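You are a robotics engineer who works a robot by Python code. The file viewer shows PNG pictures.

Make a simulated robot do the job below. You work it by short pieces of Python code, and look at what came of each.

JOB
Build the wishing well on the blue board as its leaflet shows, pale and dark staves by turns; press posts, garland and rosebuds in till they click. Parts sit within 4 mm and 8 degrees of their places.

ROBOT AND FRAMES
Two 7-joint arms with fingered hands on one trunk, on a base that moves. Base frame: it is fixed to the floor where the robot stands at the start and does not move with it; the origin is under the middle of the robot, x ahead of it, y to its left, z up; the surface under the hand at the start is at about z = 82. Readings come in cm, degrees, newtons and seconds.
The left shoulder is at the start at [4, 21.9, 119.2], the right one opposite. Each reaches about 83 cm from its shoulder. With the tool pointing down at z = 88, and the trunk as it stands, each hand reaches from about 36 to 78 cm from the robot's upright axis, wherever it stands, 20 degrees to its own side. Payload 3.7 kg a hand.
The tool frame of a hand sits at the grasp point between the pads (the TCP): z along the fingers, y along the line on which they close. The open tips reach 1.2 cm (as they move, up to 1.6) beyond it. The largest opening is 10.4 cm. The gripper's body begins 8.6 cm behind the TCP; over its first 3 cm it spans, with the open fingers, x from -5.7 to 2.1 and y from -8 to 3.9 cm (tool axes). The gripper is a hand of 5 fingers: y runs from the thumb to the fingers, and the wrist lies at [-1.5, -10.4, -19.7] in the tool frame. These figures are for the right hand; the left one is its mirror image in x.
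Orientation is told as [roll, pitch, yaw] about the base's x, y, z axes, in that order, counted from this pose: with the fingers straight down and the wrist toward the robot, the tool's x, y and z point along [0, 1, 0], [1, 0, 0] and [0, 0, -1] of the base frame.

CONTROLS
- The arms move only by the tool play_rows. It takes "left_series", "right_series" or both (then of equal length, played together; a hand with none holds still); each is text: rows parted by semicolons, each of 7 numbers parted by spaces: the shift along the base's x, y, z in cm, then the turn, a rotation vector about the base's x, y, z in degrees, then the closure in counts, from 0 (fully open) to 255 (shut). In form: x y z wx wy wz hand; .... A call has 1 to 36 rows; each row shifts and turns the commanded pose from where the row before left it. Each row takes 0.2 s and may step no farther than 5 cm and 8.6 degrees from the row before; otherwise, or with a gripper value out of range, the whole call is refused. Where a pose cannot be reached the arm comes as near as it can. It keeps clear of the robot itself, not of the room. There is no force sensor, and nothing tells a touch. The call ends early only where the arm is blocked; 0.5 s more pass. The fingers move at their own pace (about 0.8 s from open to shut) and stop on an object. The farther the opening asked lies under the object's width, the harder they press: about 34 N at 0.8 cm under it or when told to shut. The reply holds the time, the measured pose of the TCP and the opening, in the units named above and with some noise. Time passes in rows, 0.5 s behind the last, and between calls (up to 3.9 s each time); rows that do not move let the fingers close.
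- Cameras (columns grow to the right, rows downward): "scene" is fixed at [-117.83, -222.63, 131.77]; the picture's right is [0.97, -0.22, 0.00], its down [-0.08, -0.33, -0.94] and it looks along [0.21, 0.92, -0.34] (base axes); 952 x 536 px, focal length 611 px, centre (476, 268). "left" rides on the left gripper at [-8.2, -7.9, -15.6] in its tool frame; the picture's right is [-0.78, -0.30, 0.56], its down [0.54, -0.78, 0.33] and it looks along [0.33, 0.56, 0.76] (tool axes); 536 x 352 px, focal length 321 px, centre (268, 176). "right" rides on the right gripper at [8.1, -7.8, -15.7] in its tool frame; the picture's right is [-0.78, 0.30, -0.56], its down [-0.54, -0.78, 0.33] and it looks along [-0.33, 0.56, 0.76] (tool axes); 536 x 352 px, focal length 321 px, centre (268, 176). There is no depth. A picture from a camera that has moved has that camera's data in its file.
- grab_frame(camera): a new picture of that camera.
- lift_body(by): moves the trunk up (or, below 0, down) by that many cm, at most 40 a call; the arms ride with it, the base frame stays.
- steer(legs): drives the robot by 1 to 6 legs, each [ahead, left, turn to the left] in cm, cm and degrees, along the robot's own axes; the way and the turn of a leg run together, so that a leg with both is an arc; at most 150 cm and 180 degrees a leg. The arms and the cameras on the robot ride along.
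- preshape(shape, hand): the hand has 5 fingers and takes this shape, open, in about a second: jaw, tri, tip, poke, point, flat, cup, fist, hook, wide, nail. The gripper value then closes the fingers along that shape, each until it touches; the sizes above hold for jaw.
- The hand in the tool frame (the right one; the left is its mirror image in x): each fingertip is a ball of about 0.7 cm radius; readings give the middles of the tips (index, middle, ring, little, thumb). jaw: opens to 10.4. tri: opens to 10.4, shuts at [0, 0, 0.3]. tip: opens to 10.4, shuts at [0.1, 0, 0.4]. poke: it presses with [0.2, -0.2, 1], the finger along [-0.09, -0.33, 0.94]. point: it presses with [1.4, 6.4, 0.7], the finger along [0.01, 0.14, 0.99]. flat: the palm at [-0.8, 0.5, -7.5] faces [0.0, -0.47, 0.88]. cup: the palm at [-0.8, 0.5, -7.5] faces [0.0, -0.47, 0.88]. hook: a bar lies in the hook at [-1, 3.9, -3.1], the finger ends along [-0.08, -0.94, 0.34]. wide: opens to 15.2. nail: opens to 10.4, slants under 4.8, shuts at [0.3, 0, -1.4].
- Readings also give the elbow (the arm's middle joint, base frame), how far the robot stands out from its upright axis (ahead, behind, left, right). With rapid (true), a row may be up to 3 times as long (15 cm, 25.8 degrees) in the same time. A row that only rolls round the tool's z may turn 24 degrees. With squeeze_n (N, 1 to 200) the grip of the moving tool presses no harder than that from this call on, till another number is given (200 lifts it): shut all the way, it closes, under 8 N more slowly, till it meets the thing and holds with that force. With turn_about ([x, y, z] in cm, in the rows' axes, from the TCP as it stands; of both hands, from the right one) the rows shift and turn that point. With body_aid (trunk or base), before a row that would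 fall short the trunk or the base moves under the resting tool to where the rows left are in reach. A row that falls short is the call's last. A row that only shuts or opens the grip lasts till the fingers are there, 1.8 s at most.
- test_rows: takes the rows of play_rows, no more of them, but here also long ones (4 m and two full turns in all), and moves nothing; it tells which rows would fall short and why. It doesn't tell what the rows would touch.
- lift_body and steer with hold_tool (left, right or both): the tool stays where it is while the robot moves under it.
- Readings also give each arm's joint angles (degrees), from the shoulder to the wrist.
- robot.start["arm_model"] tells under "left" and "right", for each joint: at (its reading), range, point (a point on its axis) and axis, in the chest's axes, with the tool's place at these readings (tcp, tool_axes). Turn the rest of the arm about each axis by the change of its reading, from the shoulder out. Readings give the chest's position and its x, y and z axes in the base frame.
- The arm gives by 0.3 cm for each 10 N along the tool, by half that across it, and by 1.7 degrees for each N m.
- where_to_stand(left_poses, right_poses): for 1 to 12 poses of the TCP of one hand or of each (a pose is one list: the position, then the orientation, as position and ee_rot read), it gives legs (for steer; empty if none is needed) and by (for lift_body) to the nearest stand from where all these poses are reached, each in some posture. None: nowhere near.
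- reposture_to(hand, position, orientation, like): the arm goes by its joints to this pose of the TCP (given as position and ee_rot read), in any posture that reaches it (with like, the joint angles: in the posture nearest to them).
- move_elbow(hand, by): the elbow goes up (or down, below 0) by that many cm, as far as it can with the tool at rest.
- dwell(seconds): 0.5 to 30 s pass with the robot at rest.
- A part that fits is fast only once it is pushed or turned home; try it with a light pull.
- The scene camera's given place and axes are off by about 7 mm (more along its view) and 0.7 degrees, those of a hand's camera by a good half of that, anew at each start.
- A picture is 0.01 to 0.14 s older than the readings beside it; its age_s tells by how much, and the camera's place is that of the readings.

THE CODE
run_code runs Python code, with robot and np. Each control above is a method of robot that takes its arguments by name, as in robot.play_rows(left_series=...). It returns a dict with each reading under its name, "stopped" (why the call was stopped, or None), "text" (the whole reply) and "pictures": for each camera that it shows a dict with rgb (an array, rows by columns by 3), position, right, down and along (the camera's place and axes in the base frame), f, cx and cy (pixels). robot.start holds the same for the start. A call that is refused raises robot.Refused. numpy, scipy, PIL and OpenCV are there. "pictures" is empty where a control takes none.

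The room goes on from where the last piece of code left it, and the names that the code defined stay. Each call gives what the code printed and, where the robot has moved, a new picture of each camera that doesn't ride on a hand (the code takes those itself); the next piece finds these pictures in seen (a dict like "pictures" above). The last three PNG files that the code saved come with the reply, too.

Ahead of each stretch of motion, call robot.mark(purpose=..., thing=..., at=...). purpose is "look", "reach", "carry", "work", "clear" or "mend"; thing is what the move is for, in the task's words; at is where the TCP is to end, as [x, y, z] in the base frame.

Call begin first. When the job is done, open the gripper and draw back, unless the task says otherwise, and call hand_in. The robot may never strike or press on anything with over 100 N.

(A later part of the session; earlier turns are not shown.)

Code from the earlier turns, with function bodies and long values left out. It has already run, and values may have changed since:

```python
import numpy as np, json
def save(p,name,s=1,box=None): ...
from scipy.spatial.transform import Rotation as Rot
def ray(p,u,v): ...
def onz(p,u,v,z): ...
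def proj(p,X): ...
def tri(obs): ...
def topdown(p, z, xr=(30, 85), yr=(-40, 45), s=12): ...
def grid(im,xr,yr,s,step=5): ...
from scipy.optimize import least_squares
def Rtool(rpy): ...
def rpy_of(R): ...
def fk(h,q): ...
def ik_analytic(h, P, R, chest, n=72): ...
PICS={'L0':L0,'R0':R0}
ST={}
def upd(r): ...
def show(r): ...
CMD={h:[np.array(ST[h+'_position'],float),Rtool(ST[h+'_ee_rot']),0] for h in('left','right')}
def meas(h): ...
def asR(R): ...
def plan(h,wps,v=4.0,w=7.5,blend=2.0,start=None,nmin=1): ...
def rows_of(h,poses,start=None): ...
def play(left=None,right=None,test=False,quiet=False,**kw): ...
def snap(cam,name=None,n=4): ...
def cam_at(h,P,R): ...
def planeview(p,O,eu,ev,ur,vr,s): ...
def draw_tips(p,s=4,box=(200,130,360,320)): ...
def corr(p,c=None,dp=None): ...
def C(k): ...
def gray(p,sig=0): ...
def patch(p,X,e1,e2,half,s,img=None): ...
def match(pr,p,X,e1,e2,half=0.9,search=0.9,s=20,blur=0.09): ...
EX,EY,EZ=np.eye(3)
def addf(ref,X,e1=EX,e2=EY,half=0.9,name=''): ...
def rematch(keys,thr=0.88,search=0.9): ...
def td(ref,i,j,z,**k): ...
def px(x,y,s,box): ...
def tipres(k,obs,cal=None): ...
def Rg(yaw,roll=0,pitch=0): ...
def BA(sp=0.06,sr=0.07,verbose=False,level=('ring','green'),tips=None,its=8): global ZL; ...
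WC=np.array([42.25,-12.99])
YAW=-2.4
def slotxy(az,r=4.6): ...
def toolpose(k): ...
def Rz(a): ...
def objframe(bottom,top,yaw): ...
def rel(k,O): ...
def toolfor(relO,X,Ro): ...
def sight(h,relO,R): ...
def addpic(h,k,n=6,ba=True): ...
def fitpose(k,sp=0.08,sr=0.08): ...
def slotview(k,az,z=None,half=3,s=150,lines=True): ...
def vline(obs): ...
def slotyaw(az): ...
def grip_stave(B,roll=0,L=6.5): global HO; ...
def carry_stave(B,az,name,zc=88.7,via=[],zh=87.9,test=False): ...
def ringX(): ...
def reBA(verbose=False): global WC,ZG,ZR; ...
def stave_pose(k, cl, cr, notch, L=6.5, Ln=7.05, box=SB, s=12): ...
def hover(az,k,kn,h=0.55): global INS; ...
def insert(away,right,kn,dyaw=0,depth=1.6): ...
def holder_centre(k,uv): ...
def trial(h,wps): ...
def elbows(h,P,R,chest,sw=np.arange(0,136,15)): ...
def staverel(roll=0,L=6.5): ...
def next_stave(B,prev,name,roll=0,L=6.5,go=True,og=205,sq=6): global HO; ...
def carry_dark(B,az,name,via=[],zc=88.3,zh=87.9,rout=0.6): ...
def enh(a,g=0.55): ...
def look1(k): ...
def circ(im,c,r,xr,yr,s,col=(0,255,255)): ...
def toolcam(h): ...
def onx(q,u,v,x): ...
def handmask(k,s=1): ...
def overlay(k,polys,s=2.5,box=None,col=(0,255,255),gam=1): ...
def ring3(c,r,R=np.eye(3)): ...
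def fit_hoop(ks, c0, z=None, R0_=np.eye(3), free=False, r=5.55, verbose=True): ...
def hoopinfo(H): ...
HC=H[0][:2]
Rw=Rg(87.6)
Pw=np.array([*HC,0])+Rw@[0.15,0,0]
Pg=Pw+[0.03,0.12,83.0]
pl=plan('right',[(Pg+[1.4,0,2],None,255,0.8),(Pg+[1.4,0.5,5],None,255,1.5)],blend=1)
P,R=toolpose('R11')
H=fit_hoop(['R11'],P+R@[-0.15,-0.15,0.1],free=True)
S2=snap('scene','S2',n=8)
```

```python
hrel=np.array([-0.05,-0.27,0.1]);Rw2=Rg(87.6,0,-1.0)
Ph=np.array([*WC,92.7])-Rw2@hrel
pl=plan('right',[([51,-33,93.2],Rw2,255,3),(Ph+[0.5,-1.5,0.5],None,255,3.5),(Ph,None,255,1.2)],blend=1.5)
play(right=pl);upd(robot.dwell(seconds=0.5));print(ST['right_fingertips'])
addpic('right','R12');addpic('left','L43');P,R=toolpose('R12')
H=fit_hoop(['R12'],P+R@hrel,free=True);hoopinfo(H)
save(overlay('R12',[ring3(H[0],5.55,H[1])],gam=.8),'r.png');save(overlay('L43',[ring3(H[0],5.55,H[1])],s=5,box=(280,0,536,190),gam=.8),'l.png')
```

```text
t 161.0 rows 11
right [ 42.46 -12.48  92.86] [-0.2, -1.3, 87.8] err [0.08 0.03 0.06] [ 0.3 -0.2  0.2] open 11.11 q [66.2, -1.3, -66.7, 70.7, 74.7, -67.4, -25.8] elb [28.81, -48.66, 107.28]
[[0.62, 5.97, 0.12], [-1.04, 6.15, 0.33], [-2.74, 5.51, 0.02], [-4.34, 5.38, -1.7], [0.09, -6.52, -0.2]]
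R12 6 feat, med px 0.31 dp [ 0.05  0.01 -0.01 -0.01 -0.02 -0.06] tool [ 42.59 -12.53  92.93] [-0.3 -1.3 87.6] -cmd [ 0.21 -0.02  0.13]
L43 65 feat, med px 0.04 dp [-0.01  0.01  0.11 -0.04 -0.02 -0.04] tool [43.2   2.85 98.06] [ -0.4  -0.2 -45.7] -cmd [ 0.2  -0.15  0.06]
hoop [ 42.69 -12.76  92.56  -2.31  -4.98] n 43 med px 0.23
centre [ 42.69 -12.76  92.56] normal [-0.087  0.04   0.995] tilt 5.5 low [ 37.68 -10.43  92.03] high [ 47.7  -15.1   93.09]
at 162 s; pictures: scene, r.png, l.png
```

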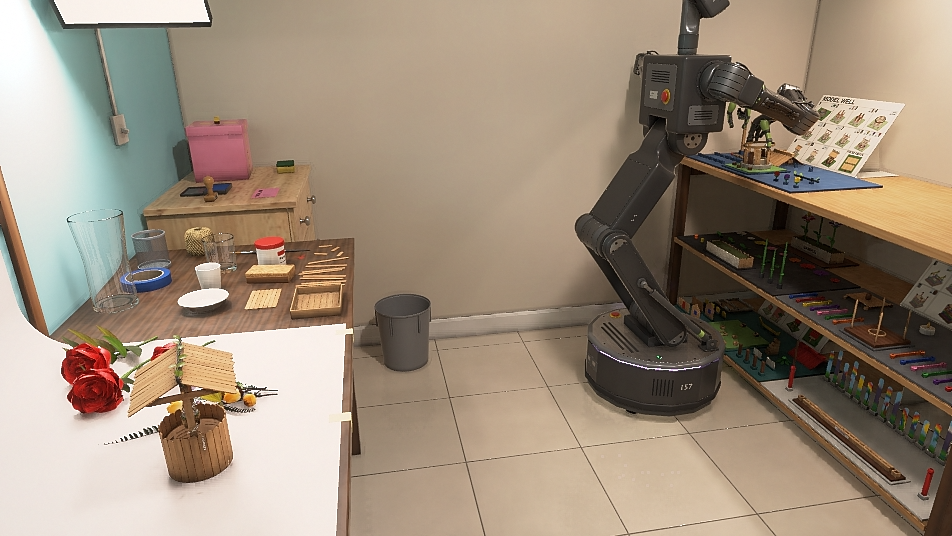

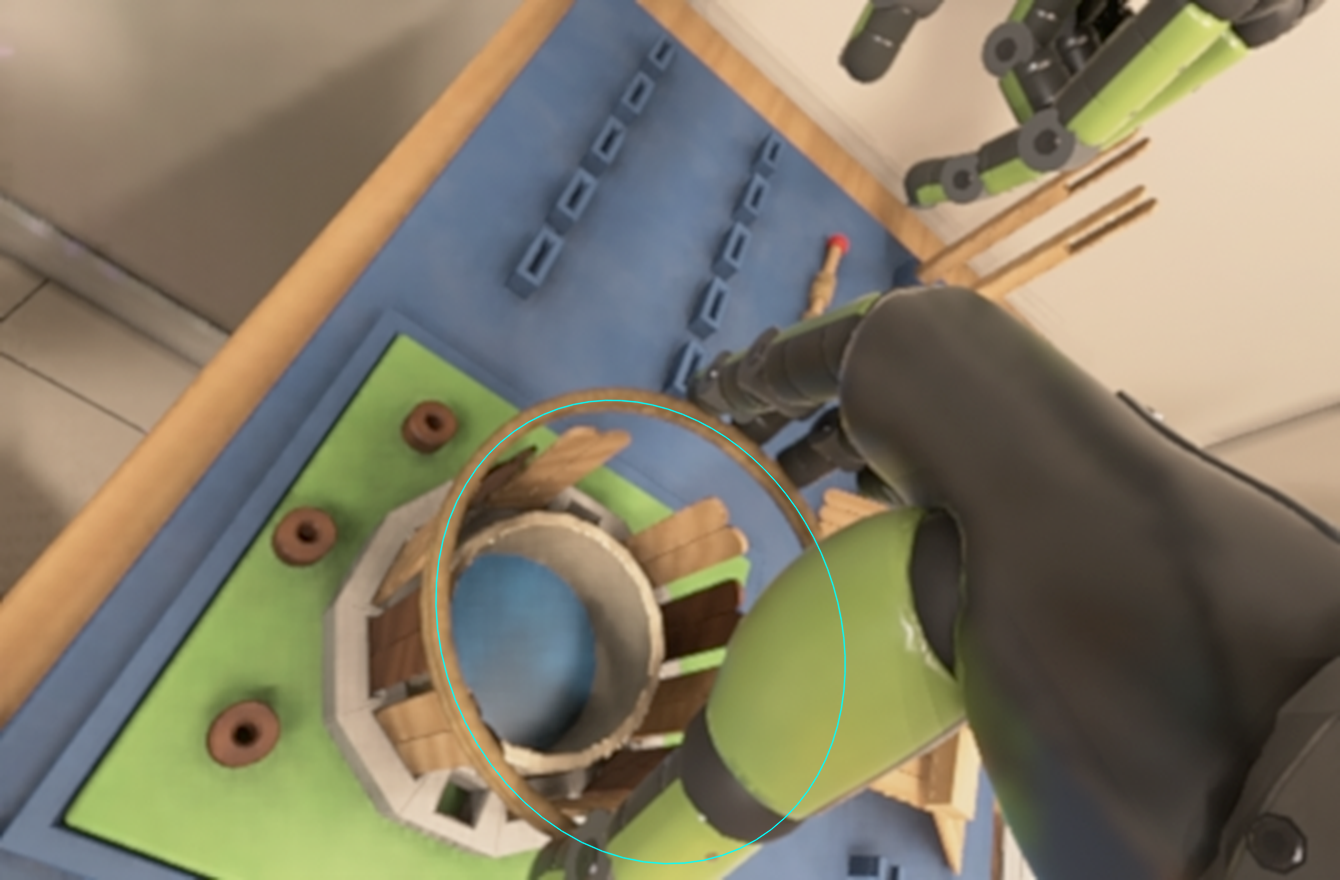

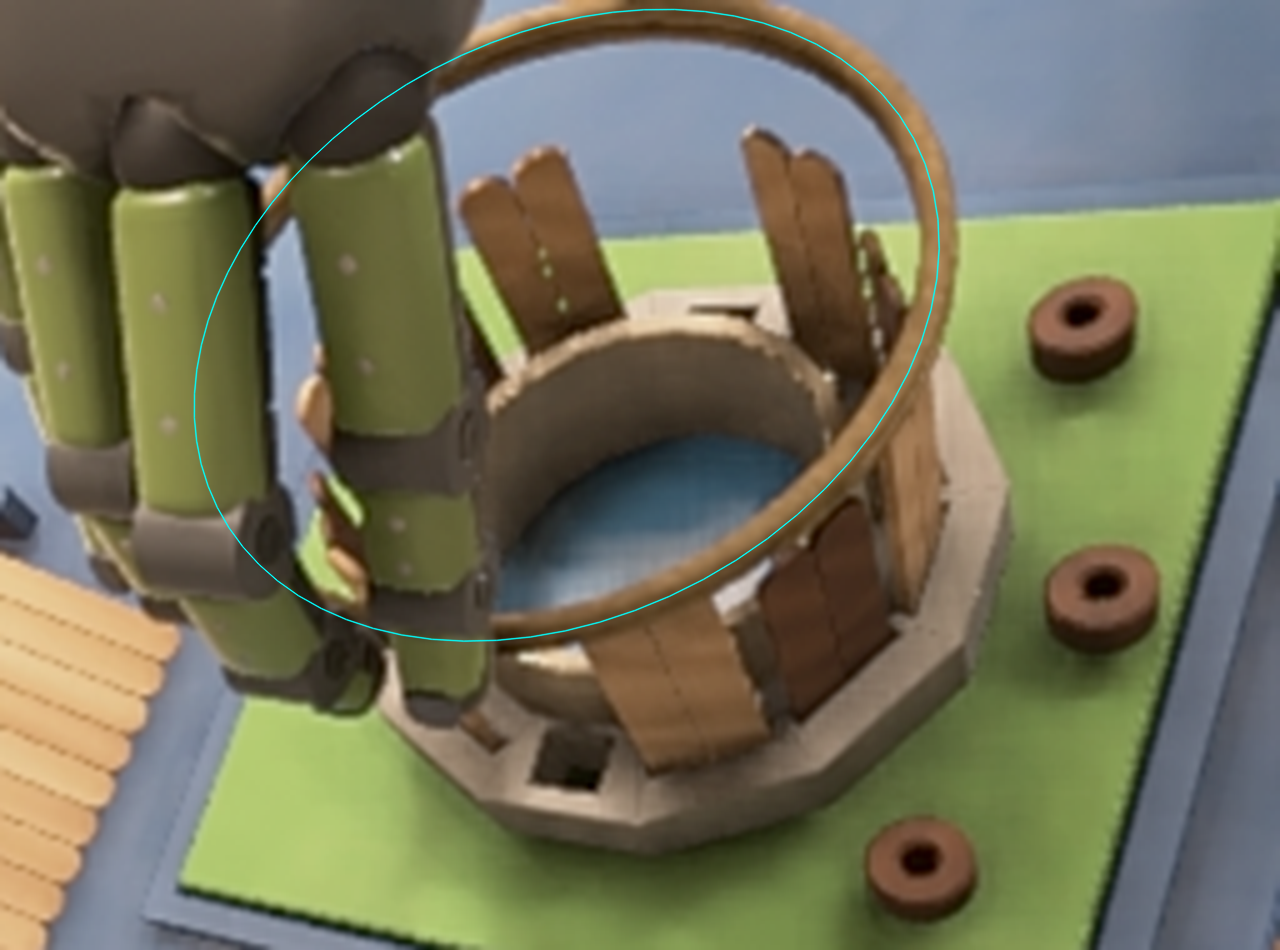

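```python
def fit_ring_pts(obs,c0,r=5.55):
    def res(y):
        X=np.array(y[:3])+np.stack([r*np.cos(np.radians(np.arange(0,360,.25))),r*np.sin(np.radians(np.arange(0,360,.25))),np.zeros(1440)],1)@Rot.from_rotvec([y[3],y[4],0],degrees=True).as_matrix().T
        out=[]
        for k,pts in obs:
            uv=proj(C(k),X);t=np.roll(uv,-1,0)-np.roll(uv,1,0);t/=np.linalg.norm(t,axis=1)[:,None]
            for q in pts:
                j=np.linalg.norm(uv-q,axis=1).argmin();d=q-uv[j];out.append(d[0]*t[j,1]-d[1]*t[j,0])
        return np.array(out)
    o=least_squares(res,[*c0,0,0],diff_step=None,x_scale=[1,1,1,5,5]);print(o.x.round(2),'rms px %.2f'%np.sqrt(np.mean(o.fun**2)))
    return o.x[:3],Rot.from_rotvec([o.x[3],o.x[4],0],degrees=True).as_matrix()
pL=[px(x,y,5,(280,0)) for x,y in[(500,58),(560,35),(640,20),(740,25),(820,62),(880,115),(925,185),(940,250),(925,335),(885,410),(830,475),(760,533),(680,580),(600,612),(520,632)]]
pR=[px(x,y,2.5,(0,0)) for x,y in[(620,398),(560,405),(520,425),(480,462),(450,510),(432,570),(430,630),(445,690),(472,745),(510,793),(555,828),(680,410),(730,435),(770,470),(805,520)]]
H=fit_ring_pts([('L43',np.array(pL)),('R12',np.array(pR))],[42.6,-12.8,92.5]);hoopinfo(H)
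save(overlay('R12',[ring3(H[0],5.55,H[1])],gam=.8),'r.png');save(overlay('L43',[ring3(H[0],5.55,H[1])],s=5,box=(280,0,536,190),gam=.8),'l.png')
P,R=toolpose('R12')
# index PIP and DIP side caps, knuckle
for nm,a,b in[('PIP',(470,430),(765,338)),('DIP',(482,610),(722,358))]:
    X,e=tri([(C('L43'),*px(*a,5,(280,0))),(C('R12'),*px(*b,2.5,(0,0)))]);print(nm,(R.T@(X-P)).round(2),e)
qr=toolcam('right')
print('thumb IP',onx(qr,*px(590,850,2.5,(0,0)),1.0),'MCP',onx(qr,*px(735,770,2.5,(0,0)),0.2))
```

```text
[ 42.69 -12.78  92.49   0.47  -4.91] rms px 0.78
centre [ 42.69 -12.78  92.49] normal [-0.086 -0.008  0.996] tilt 4.9 low [ 37.18 -13.26  92.01] high [ 48.2  -12.29  92.97]
PIP [ 1.88  4.61 -3.89] [array([-0.3, -0.1]), array([-0.4, -0.1])]
DIP [ 1.58  5.74 -1.31] [array([-1.2, -0.3]), array([-1.2, -0.4])]
thumb IP [ 1.         -6.12661553 -2.01274908] MCP [ 0.2        -4.4909074  -4.46112756]
at 162 s; pictures: r.png, l.png
```

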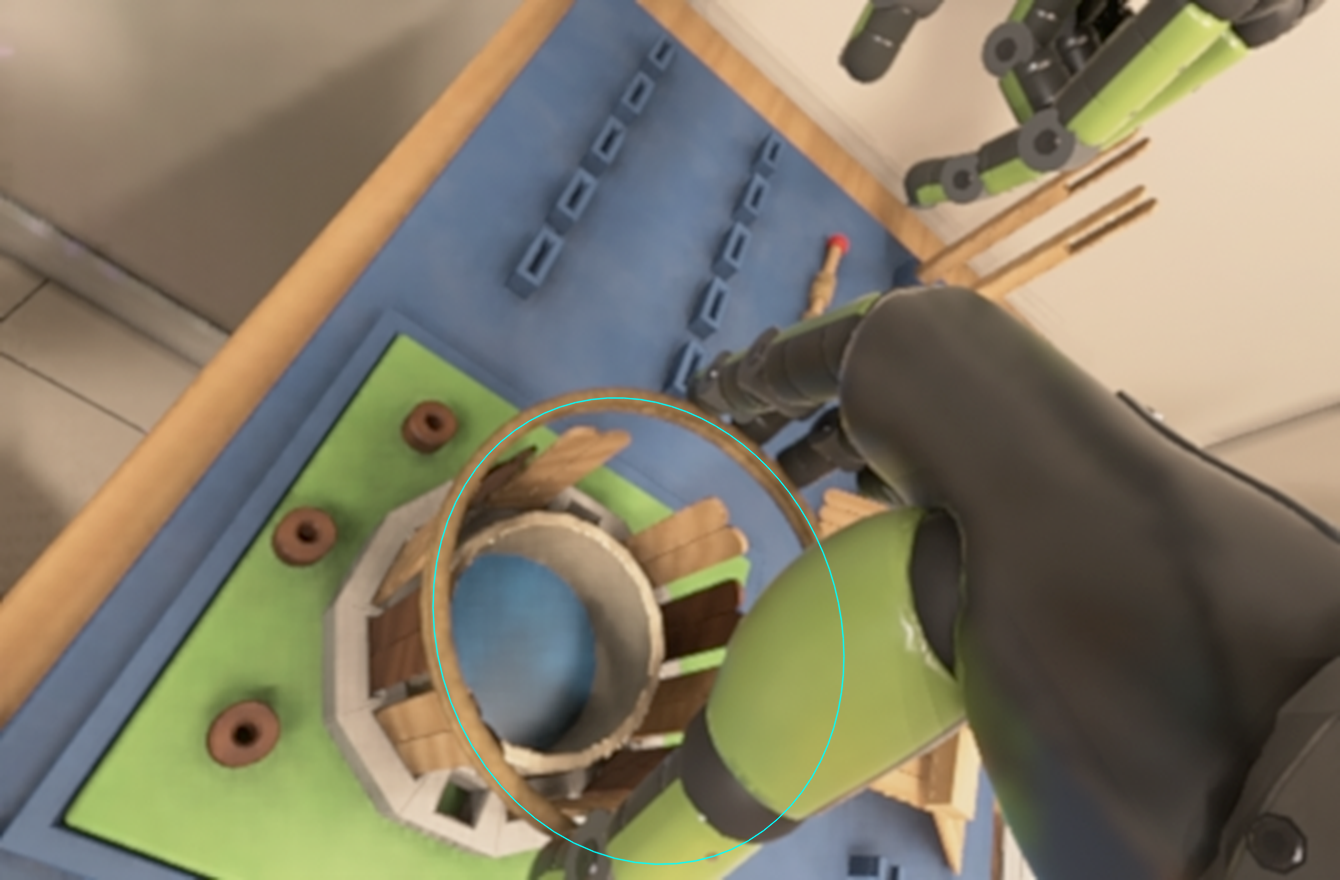

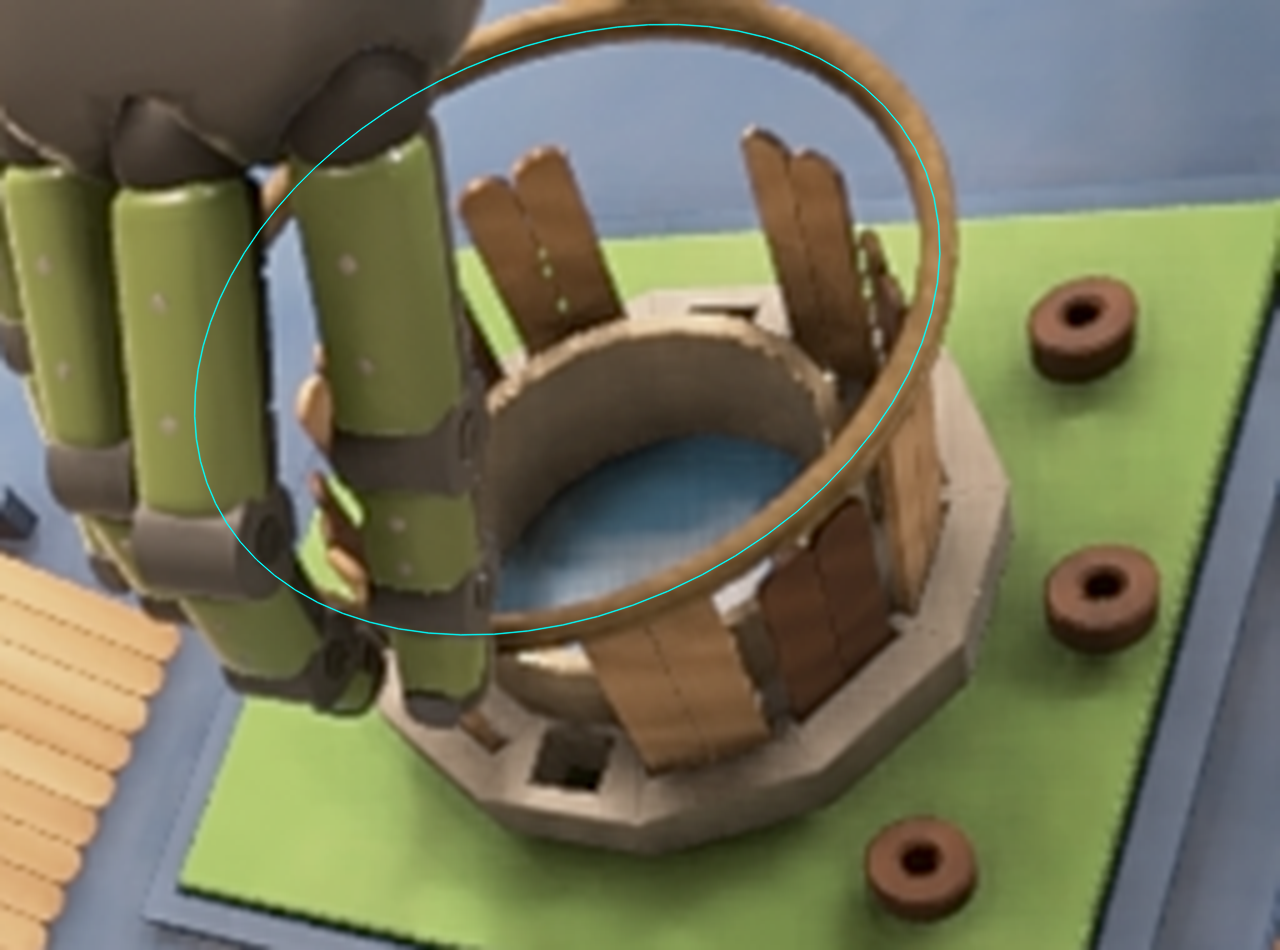

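```python
HO=rel('R12',H);P,R=toolpose('R12');off=CMD['right'][0]-P;dR=CMD['right'][1]@R.T
Pt,Rt=toolfor(HO,[*WC,91.9],np.eye(3));Pt=Pt+off;Rt=dR@Rt
pl=plan('right',[(Pt,Rt,255,0.5),(Pt+[0,0,-2.3],Rt,255,0.6)],w=3,blend=0.5)
play(right=pl);print(ST['right_fingertips'])
addpic('right','R13');addpic('left','L44');P,R=toolpose('R13');H=(P+R@HO[0],R@HO[1]);hoopinfo(H)
save(overlay('R13',[ring3(H[0],5.55,H[1])],s=5,box=(140,110,400,352),gam=.7),'r.png');save(overlay('L44',[ring3(H[0],5.55,H[1])],s=5,box=(280,0,536,190),gam=.8),'l.png')
```

```text
t 163.2 rows 6
right [ 42.36 -12.61  90.  ] [4.9, -0.5, 87.4] err [ 0.21 -0.11  0.08] [ 0.2  0.  -0.1] open 11.08 q [70.4, -1.4, -76.9, 63.8, 88.1, -61.0, -28.9] elb [29.56, -48.48, 108.94]
[[0.54, 5.92, 0.29], [-1.04, 5.93, 0.23], [-2.77, 5.43, 0.16], [-4.34, 5.38, -1.7], [-0.02, -6.47, -0.02]]
R13 3 feat, med px 0.22 dp [ 0.02  0.08 -0.18 -0.02  0.   -0.03] tool [ 42.44 -12.49  89.98] [ 4.9 -0.8 87.5] -cmd [0.29 0.02 0.05]
L44 63 feat, med px 0.04 dp [-0.01  0.    0.03 -0.01 -0.   -0.05] tool [43.21  2.86 97.99] [ -0.4  -0.2 -45.7] -cmd [ 0.21 -0.14 -0.01]
centre [ 42.5  -12.74  89.53] normal [ 0.004 -0.002  1.   ] tilt 0.3 low [ 47.31 -15.52  89.5 ] high [37.7  -9.96 89.55]
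at 163 s; pictures: scene, r.png, l.png
```

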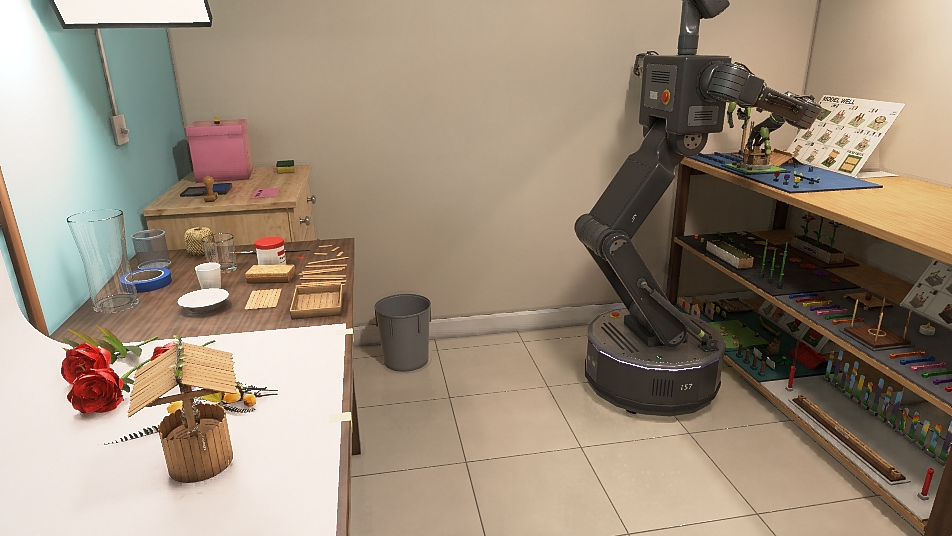

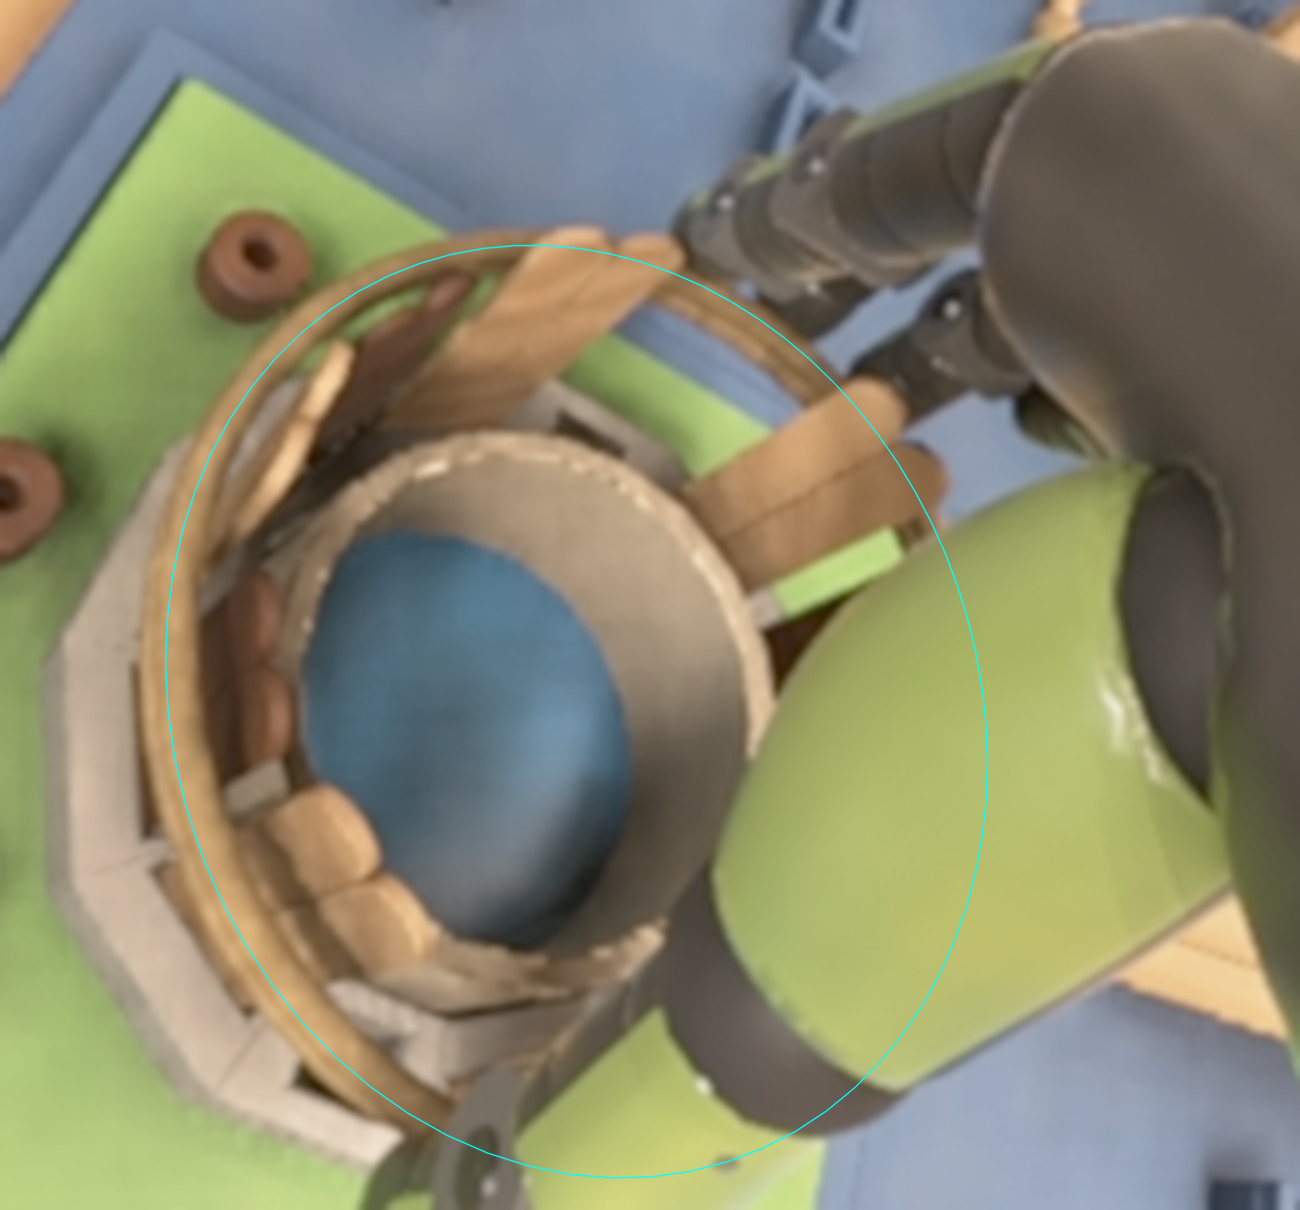

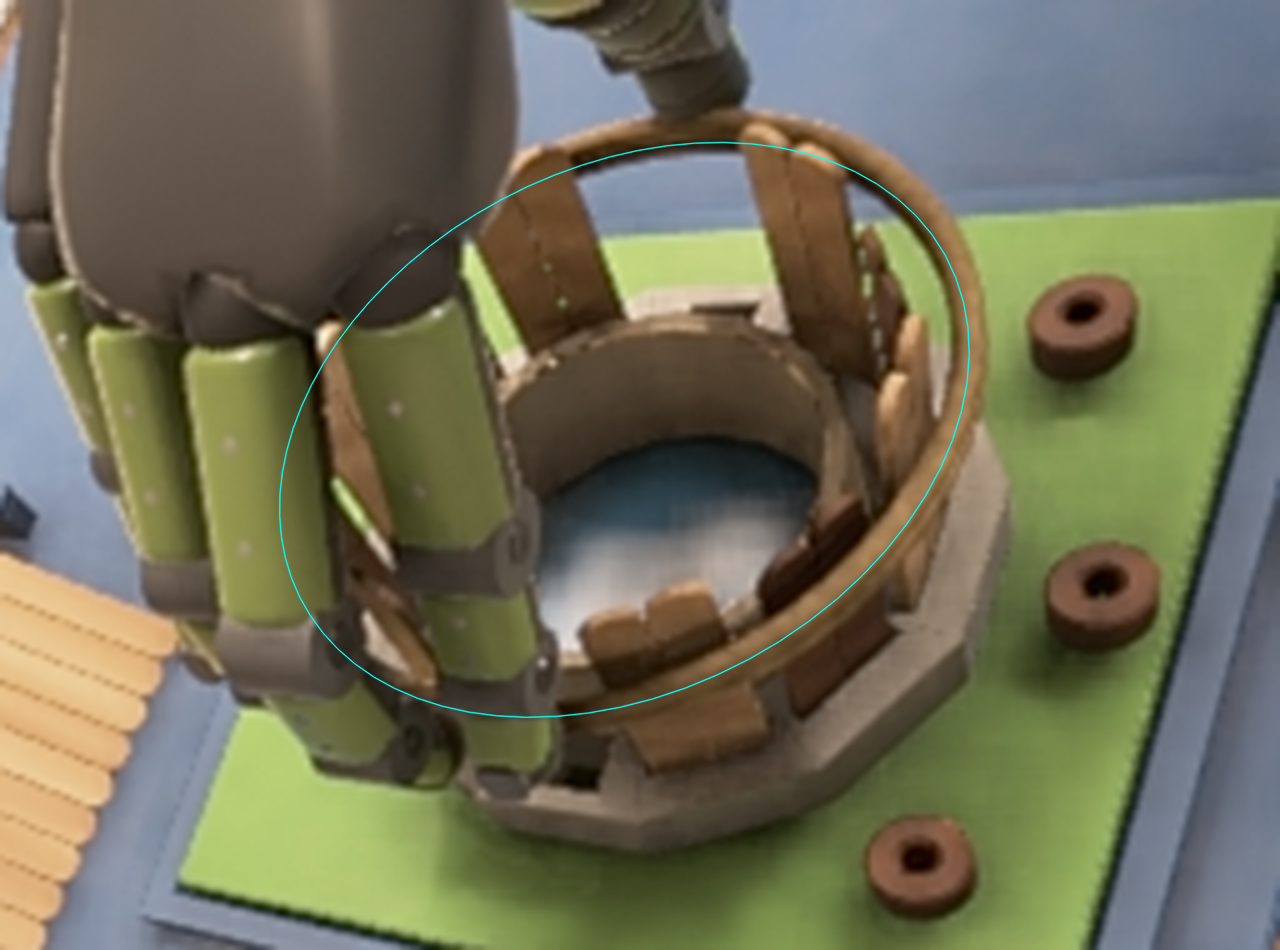

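```python
bb=(140,110)
print('ring DIP/PIP cap',onx(qr,*px(950,308,5,bb),-2.0),'index PIP',onx(qr,*px(817,165,5,bb),1.7),'index DIP',onx(qr,*px(727,200,5,bb),1.45),'thumb IP',onx(qr,*px(487,1175,5,bb),1.0))
print('thumb MCP',onx(qr,*px(770,1000,5,bb),0.2))
P,R=toolpose('R13')
for az in(60,120,240,300):
    c=np.array([*slotxy(az),90.9]);t=Rz(az+YAW)@EY
    print(az,[(R.T@(c+s*t-P)).round(2) for s in(-0.8,0.8)])
```

```text
ring DIP/PIP cap [-2.          5.67980844 -1.60087835] index PIP [ 1.7         4.3059595  -3.59028716] index DIP [ 1.45        5.32714055 -1.08257324] thumb IP [ 1.         -6.31416869 -2.27565808]
thumb MCP [ 0.2        -4.57336898 -4.49473423]
60 [array([-2.89,  3.31, -1.13]), array([-1.51,  4.11, -1.  ])]
120 [array([ 1.7 ,  4.1 , -0.73]), array([ 3.07,  3.3 , -0.62])]
240 [array([ 3.07, -3.87, -0.72]), array([ 1.68, -4.67, -0.85])]
300 [array([-1.52, -4.66, -1.12]), array([-2.9 , -3.85, -1.23])]
at 163 s; pictures: none, as the robot has not moved
```

```python
Pc,Rc,_=CMD['right'];Pl=Pc+[-0.1,0.05,-1.9]
pl=plan('right',[(Pl,None,255,0.7)],blend=0.5);pl+=[[Pl,Rc,25]]
play(right=pl)
robot.mark(purpose='clear',thing='hoop',at=[42,-24,99])
play(right=plan('right',[(Pl+[0,0,5.5],None,25,2.5),([41,-24,98],Rg(75),25)],blend=1.5))
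addpic('right','R14');addpic('left','L45')
save(overlay('R14',[ring3([*WC,85.98],5.55)],gam=.8),'r.png');save(overlay('L45',[ring3([*WC,85.98],5.55)],s=6,box=(310,10,510,190),gam=.8),'l.png')
```

```text
t 165.1 rows 4
right [ 42.07 -12.46  88.3 ] [4.9, -0.6, 87.5] err [ 0.02 -0.01  0.28] [ 0.3 -0.  -0. ] open 14.0 q [70.4, -1.3, -80.9, 63.0, 90.4, -57.4, -29.9] elb [29.25, -48.76, 108.99]
t 167.0 rows 7
right [ 41.02 -24.14  98.08] [-0.4, -0.3, 75.1] err [ 0.02 -0.14  0.08] [ 0.2 -0.5  0.1] open 14.01 q [79.8, 23.4, -79.0, 97.9, 82.8, -60.6, -2.7] elb [28.81, -62.22, 114.14]
R14 16 feat, med px 0.09 dp [-0.06  0.08  0.03  0.14 -0.06  0.05] tool [ 41.15 -24.21  98.23] [-0.3 -0.6 75.1] -cmd [ 0.15 -0.21  0.23]
L45 63 feat, med px 0.03 dp [-0.05 -0.03  0.07 -0.03 -0.13 -0.06] tool [43.2   2.82 98.04] [ -0.3  -0.3 -45.6] -cmd [ 0.2  -0.18  0.04]
at 167 s; pictures: scene, r.png, l.png
```

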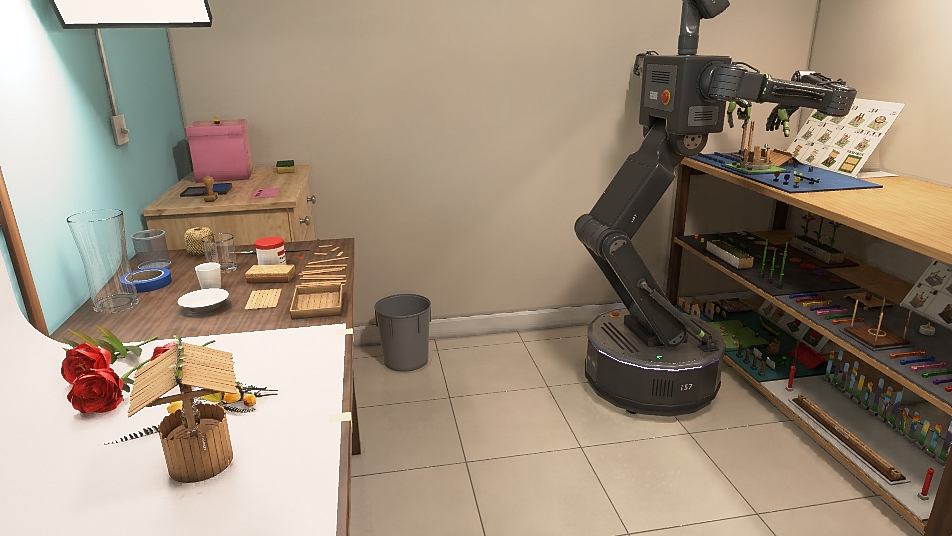

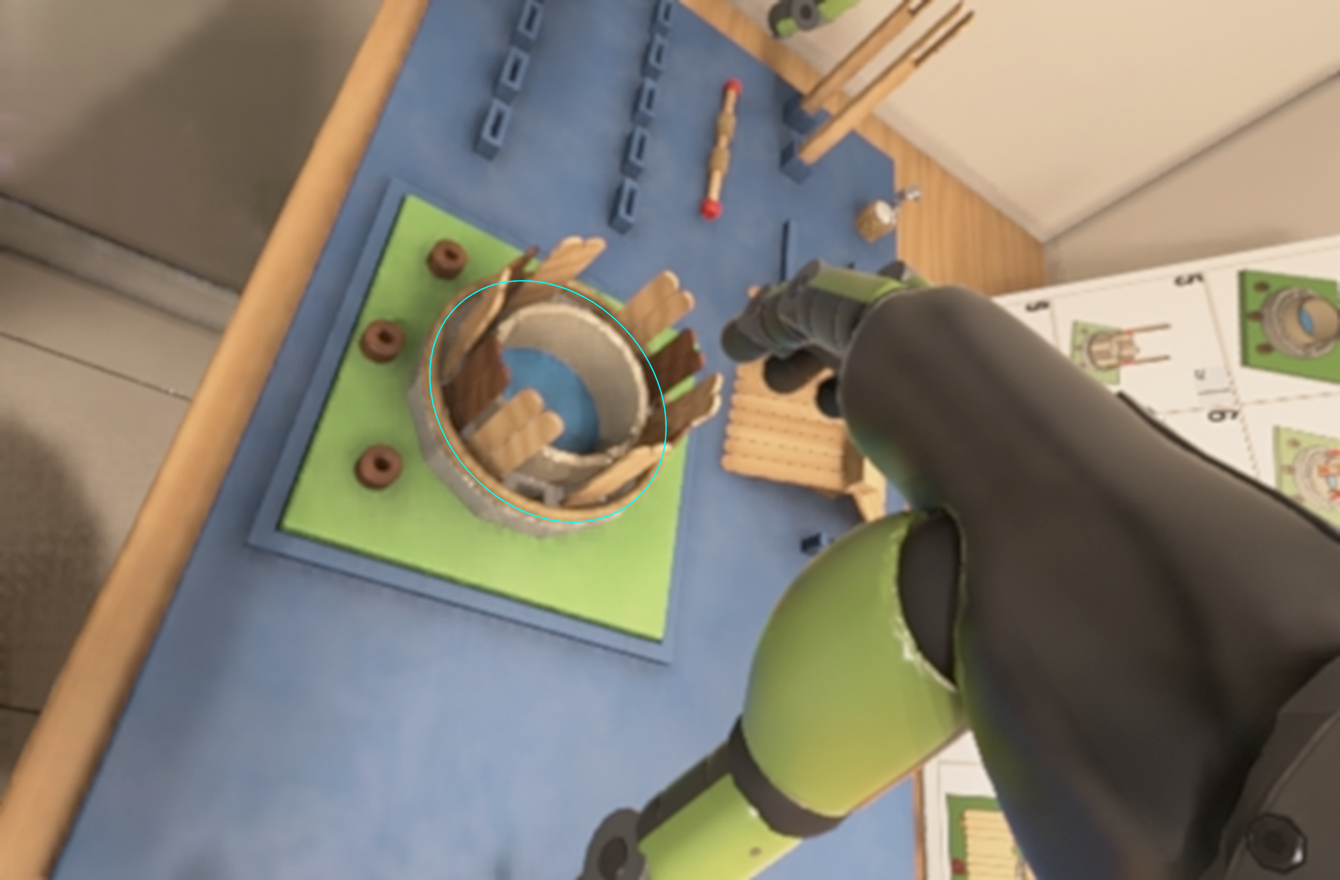

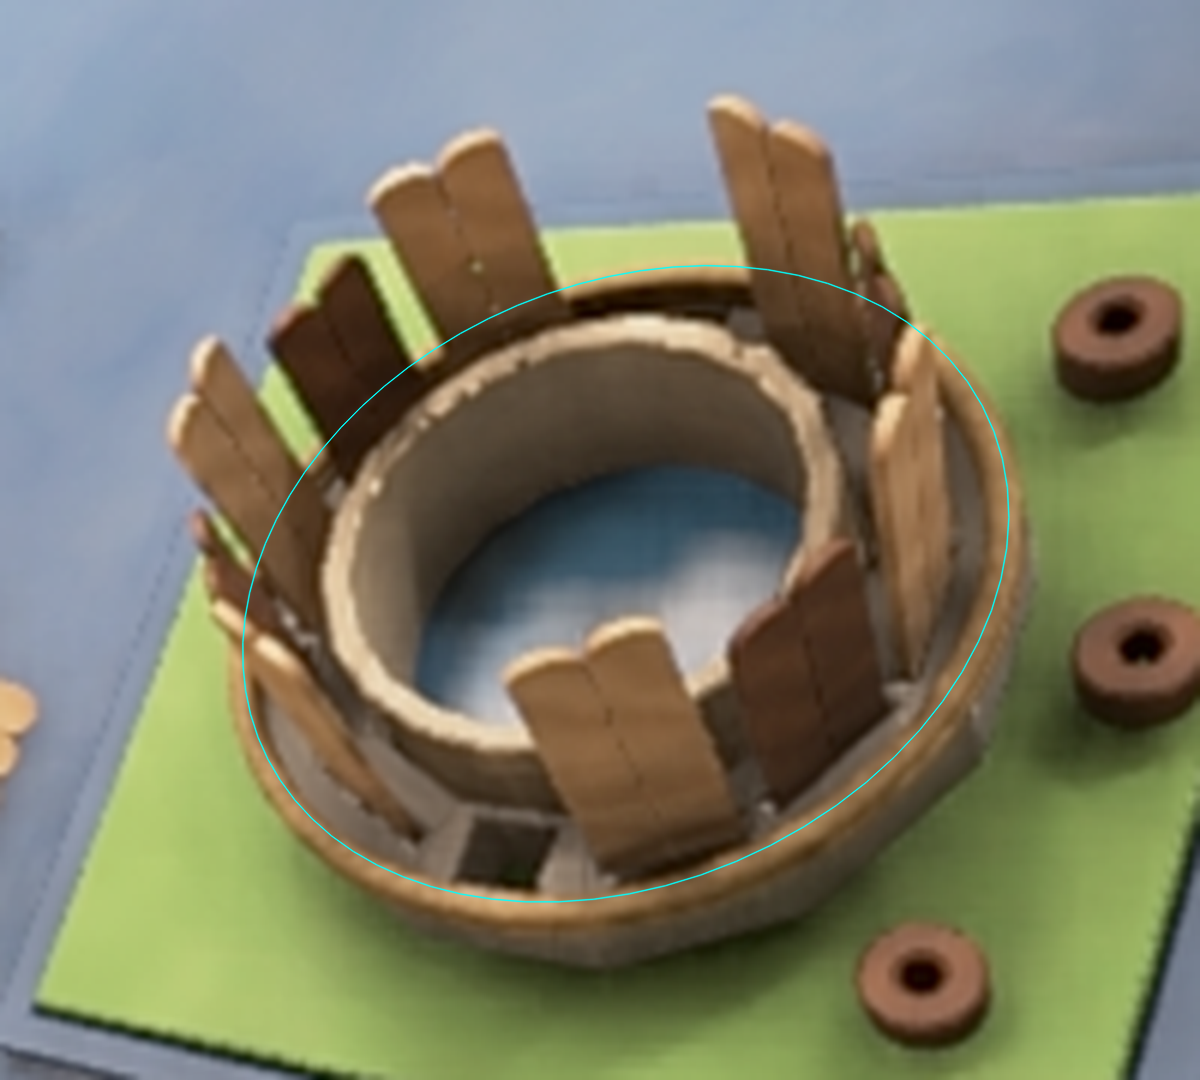

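```python
pL=[px(x,y,6,(310,10)) for x,y in[(600,287),(680,274),(740,274),(960,378),(995,440),(1010,520),(1000,600),(960,690),(900,768),(820,838),(730,885),(640,910),(540,915),(440,900),(350,858),(285,800),(248,735),(240,680)]]
def fit_ring_xy(obs,z,r=5.55):
    a=np.radians(np.arange(0,360,.25))
    def res(y):
        X=np.stack([y[0]+r*np.cos(a),y[1]+r*np.sin(a),z+0*a],1);out=[]
        for k,pts in obs:
            uv=proj(C(k),X);t=np.roll(uv,-1,0)-np.roll(uv,1,0);t/=np.linalg.norm(t,axis=1)[:,None]
            for q in pts:
                j=np.linalg.norm(uv-q,axis=1).argmin();d=q-uv[j];out.append(d[0]*t[j,1]-d[1]*t[j,0])
        return np.array(out)
    o=least_squares(res,WC);print('offset',(o.x-WC).round(2),'rms %.2f'%np.sqrt(np.mean(o.fun**2)));return o.x
for z in(85.9,86.0,86.1): fit_ring_xy([('L45',np.array(pL))],z)
xr=(35,50);yr=(-20.3,-5.3);s=48
save(np.hstack([circ(circ(topdown(C(k),86.0,xr,yr,s),WC,5.33,xr,yr,s),WC,5.77,xr,yr,s) for k in('L45','R14')]),'l.png')
save(PICS['L0'],'r.png',8,(335,95,475,235));save(PICS['L9'],'s.png',9,(75,65,245,150))
```

```text
offset [-0.06  0.18] rms 0.58
offset [-0.08  0.23] rms 0.48
offset [-0.1   0.27] rms 0.44
at 167 s; pictures: l.png, r.png, s.png
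```

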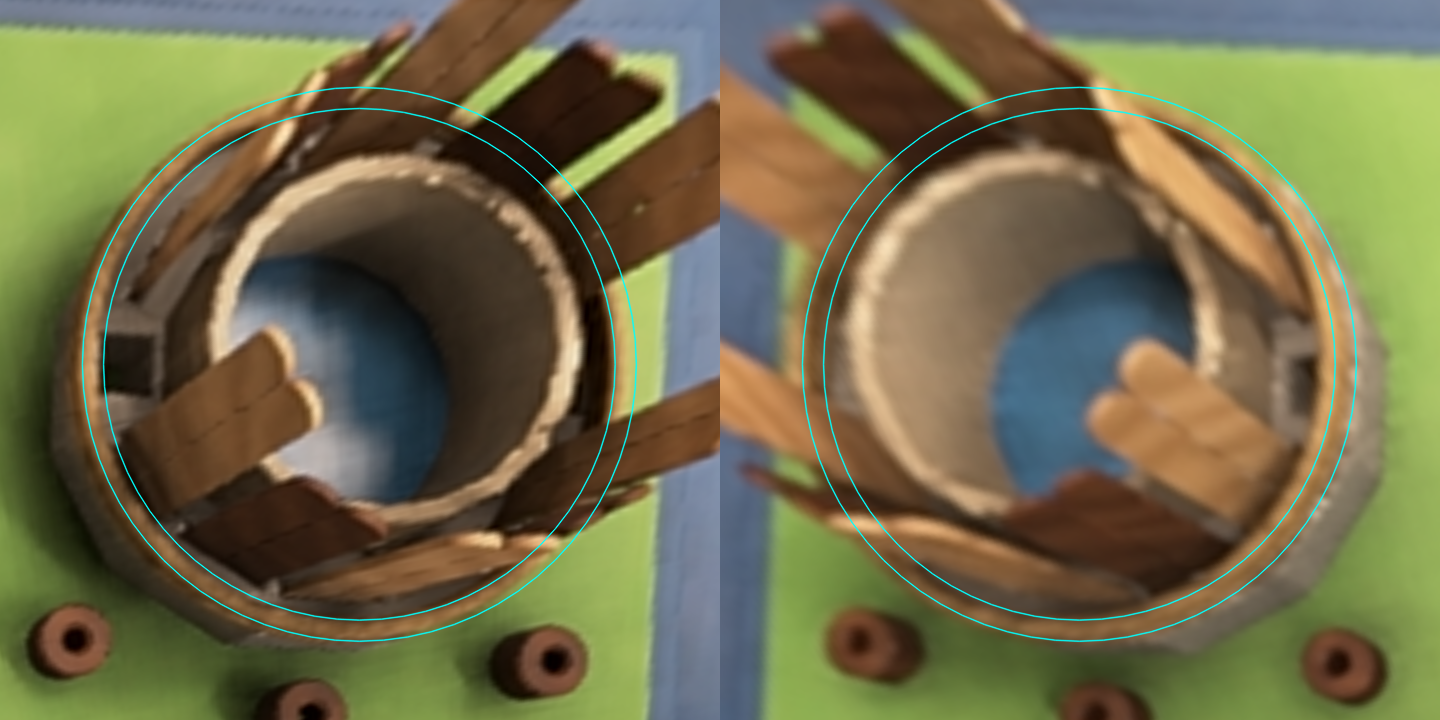

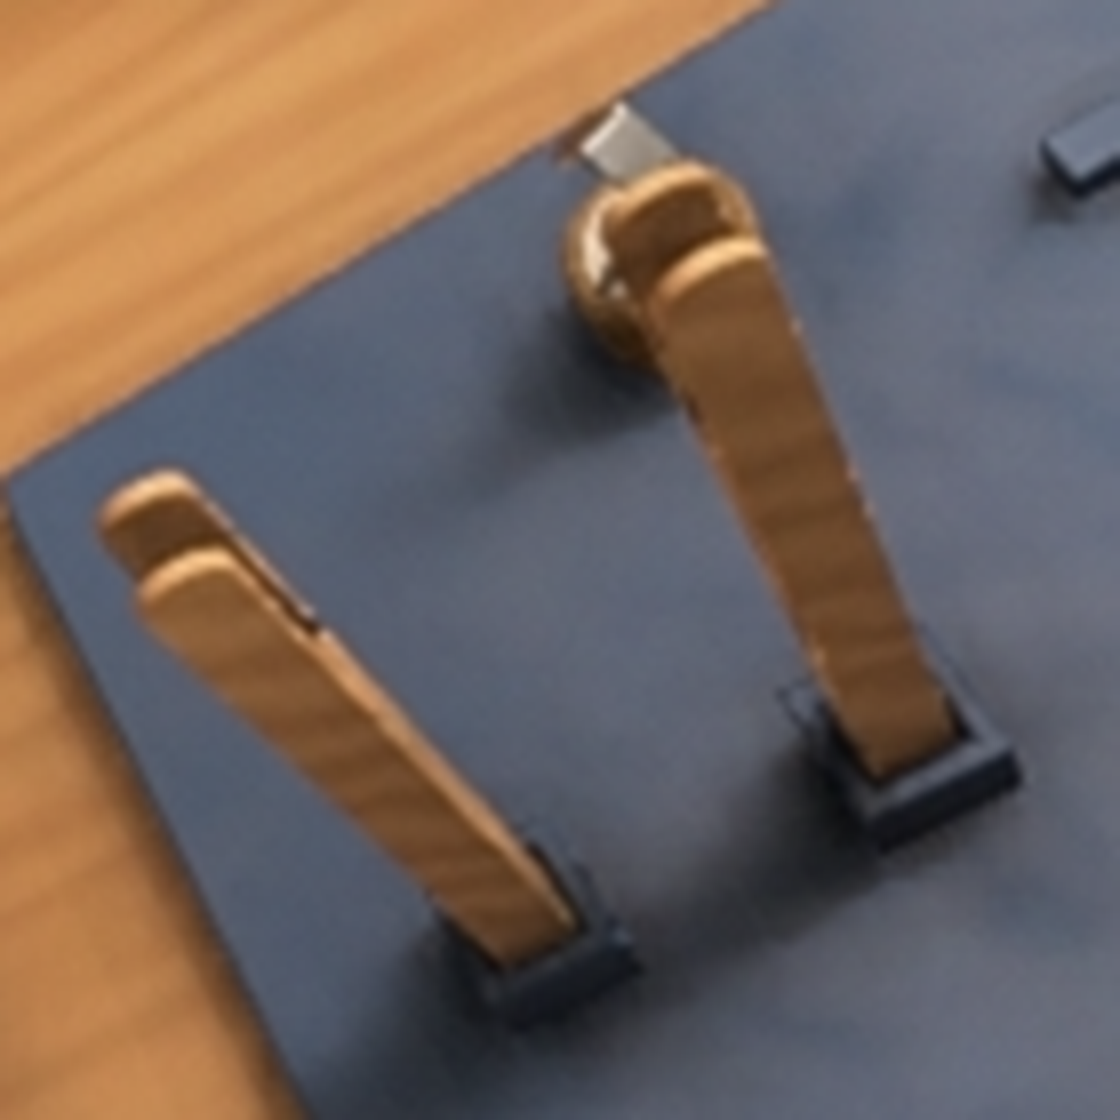

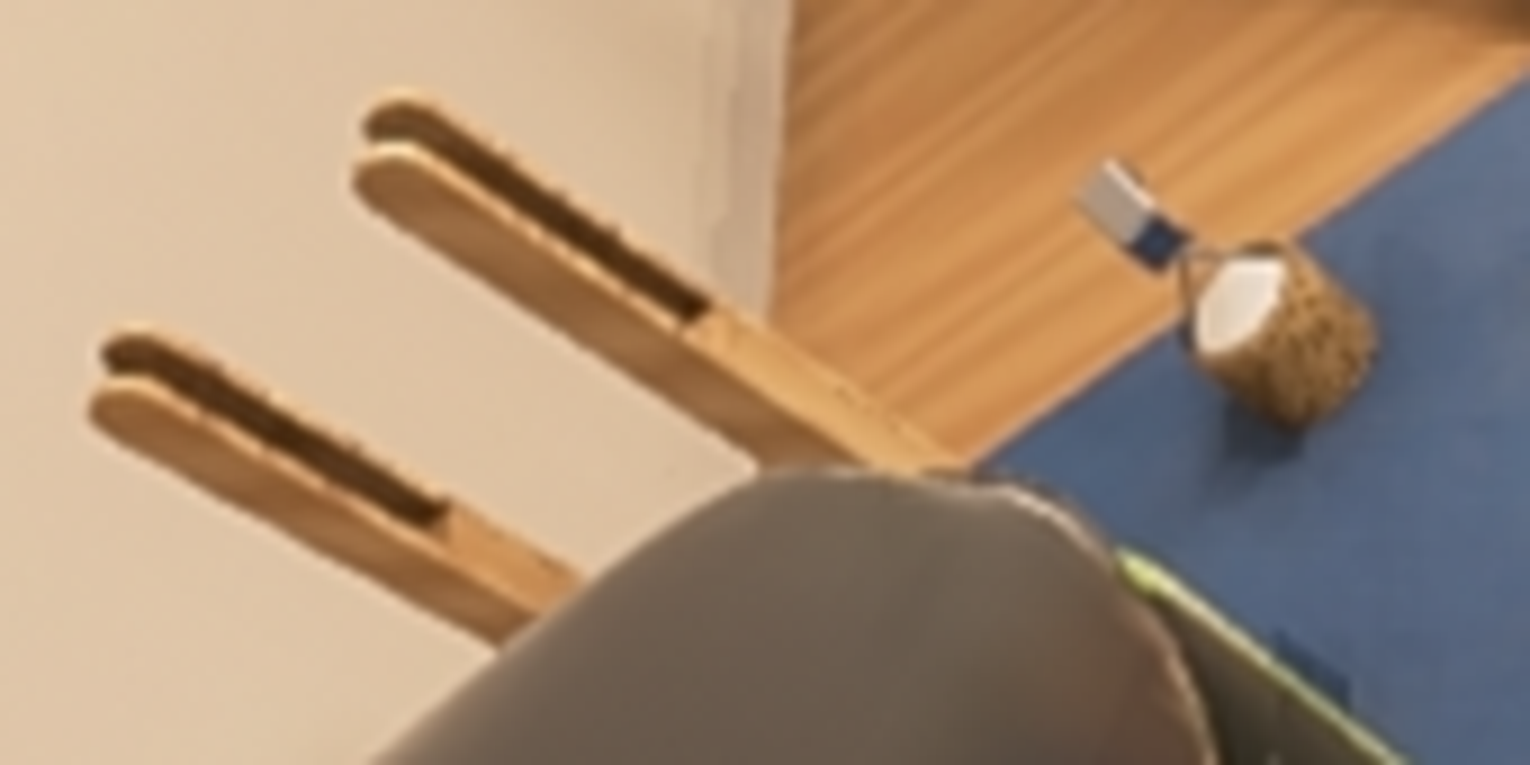

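```python
b0=(335,95);b9=(75,65)
def T2(nm,*o):
    X,e=tri([(C(k),*px(x,y,s,b)) for k,x,y,s,b in o]);print(nm,X.round(2),[tuple(a) for a in np.round(e,1).tolist()]);return X
T2('R near',('L0',703,252,8,b0),('L9',366,155,9,b9));T2('R far',('L0',660,176,8,b0),('L9',378,100,9,b9))
T2('L near',('L0',178,562,8,b0),('L9',101,386,9,b9));T2('L far',('L0',142,484,8,b0),('L9',115,336,9,b9))
T2('L fork bottom',('L0',316,630,8,b0),('L9',446,522,9,b9))
for nm,a,b in(('R',(882,780),(956,738)),('L',(506,968),(576,928))):
    for z in(83.7,84.0):
        A=onz(C('L0'),*px(*a,8,b0),z);B_=onz(C('L0'),*px(*b,8,b0),z);print(nm,z,A.round(2),B_.round(2),np.linalg.norm(A-B_).round(2))
save(PICS['L14'],'l.png',9,(195,0,365,105));save(PICS['L35'],'r.png',9,(80,45,235,130));save(PICS['R14'],'s.png',9,(270,0,400,105))
```

```text
R near [57.74 13.56 97.71] [(-0.0, 0.3), (0.0, -0.2)]
R far [58.56 13.45 97.73] [(-0.1, 0.3), (0.0, -0.2)]
L near [57.95 18.51 97.7 ] [(-0.0, 0.2), (0.0, -0.1)]
L far [58.81 18.44 97.7 ] [(-0.1, 0.7), (0.1, -0.5)]
L fork bottom [58.64 18.18 93.53] [(-0.2, 1.2), (0.2, -0.9)]
R 83.7 [57.73 14.08 83.7 ] [57.75 13.11 83.7 ] 0.97
R 84.0 [57.63 14.09 84.  ] [57.65 13.13 84.  ] 0.96
L 83.7 [57.94 19.14 83.7 ] [57.96 18.12 83.7 ] 1.02
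L 84.0 [57.84 19.12 84.  ] [57.86 18.11 84.  ] 1.01
at 167 s; pictures: l.png, r.png, s.png
```

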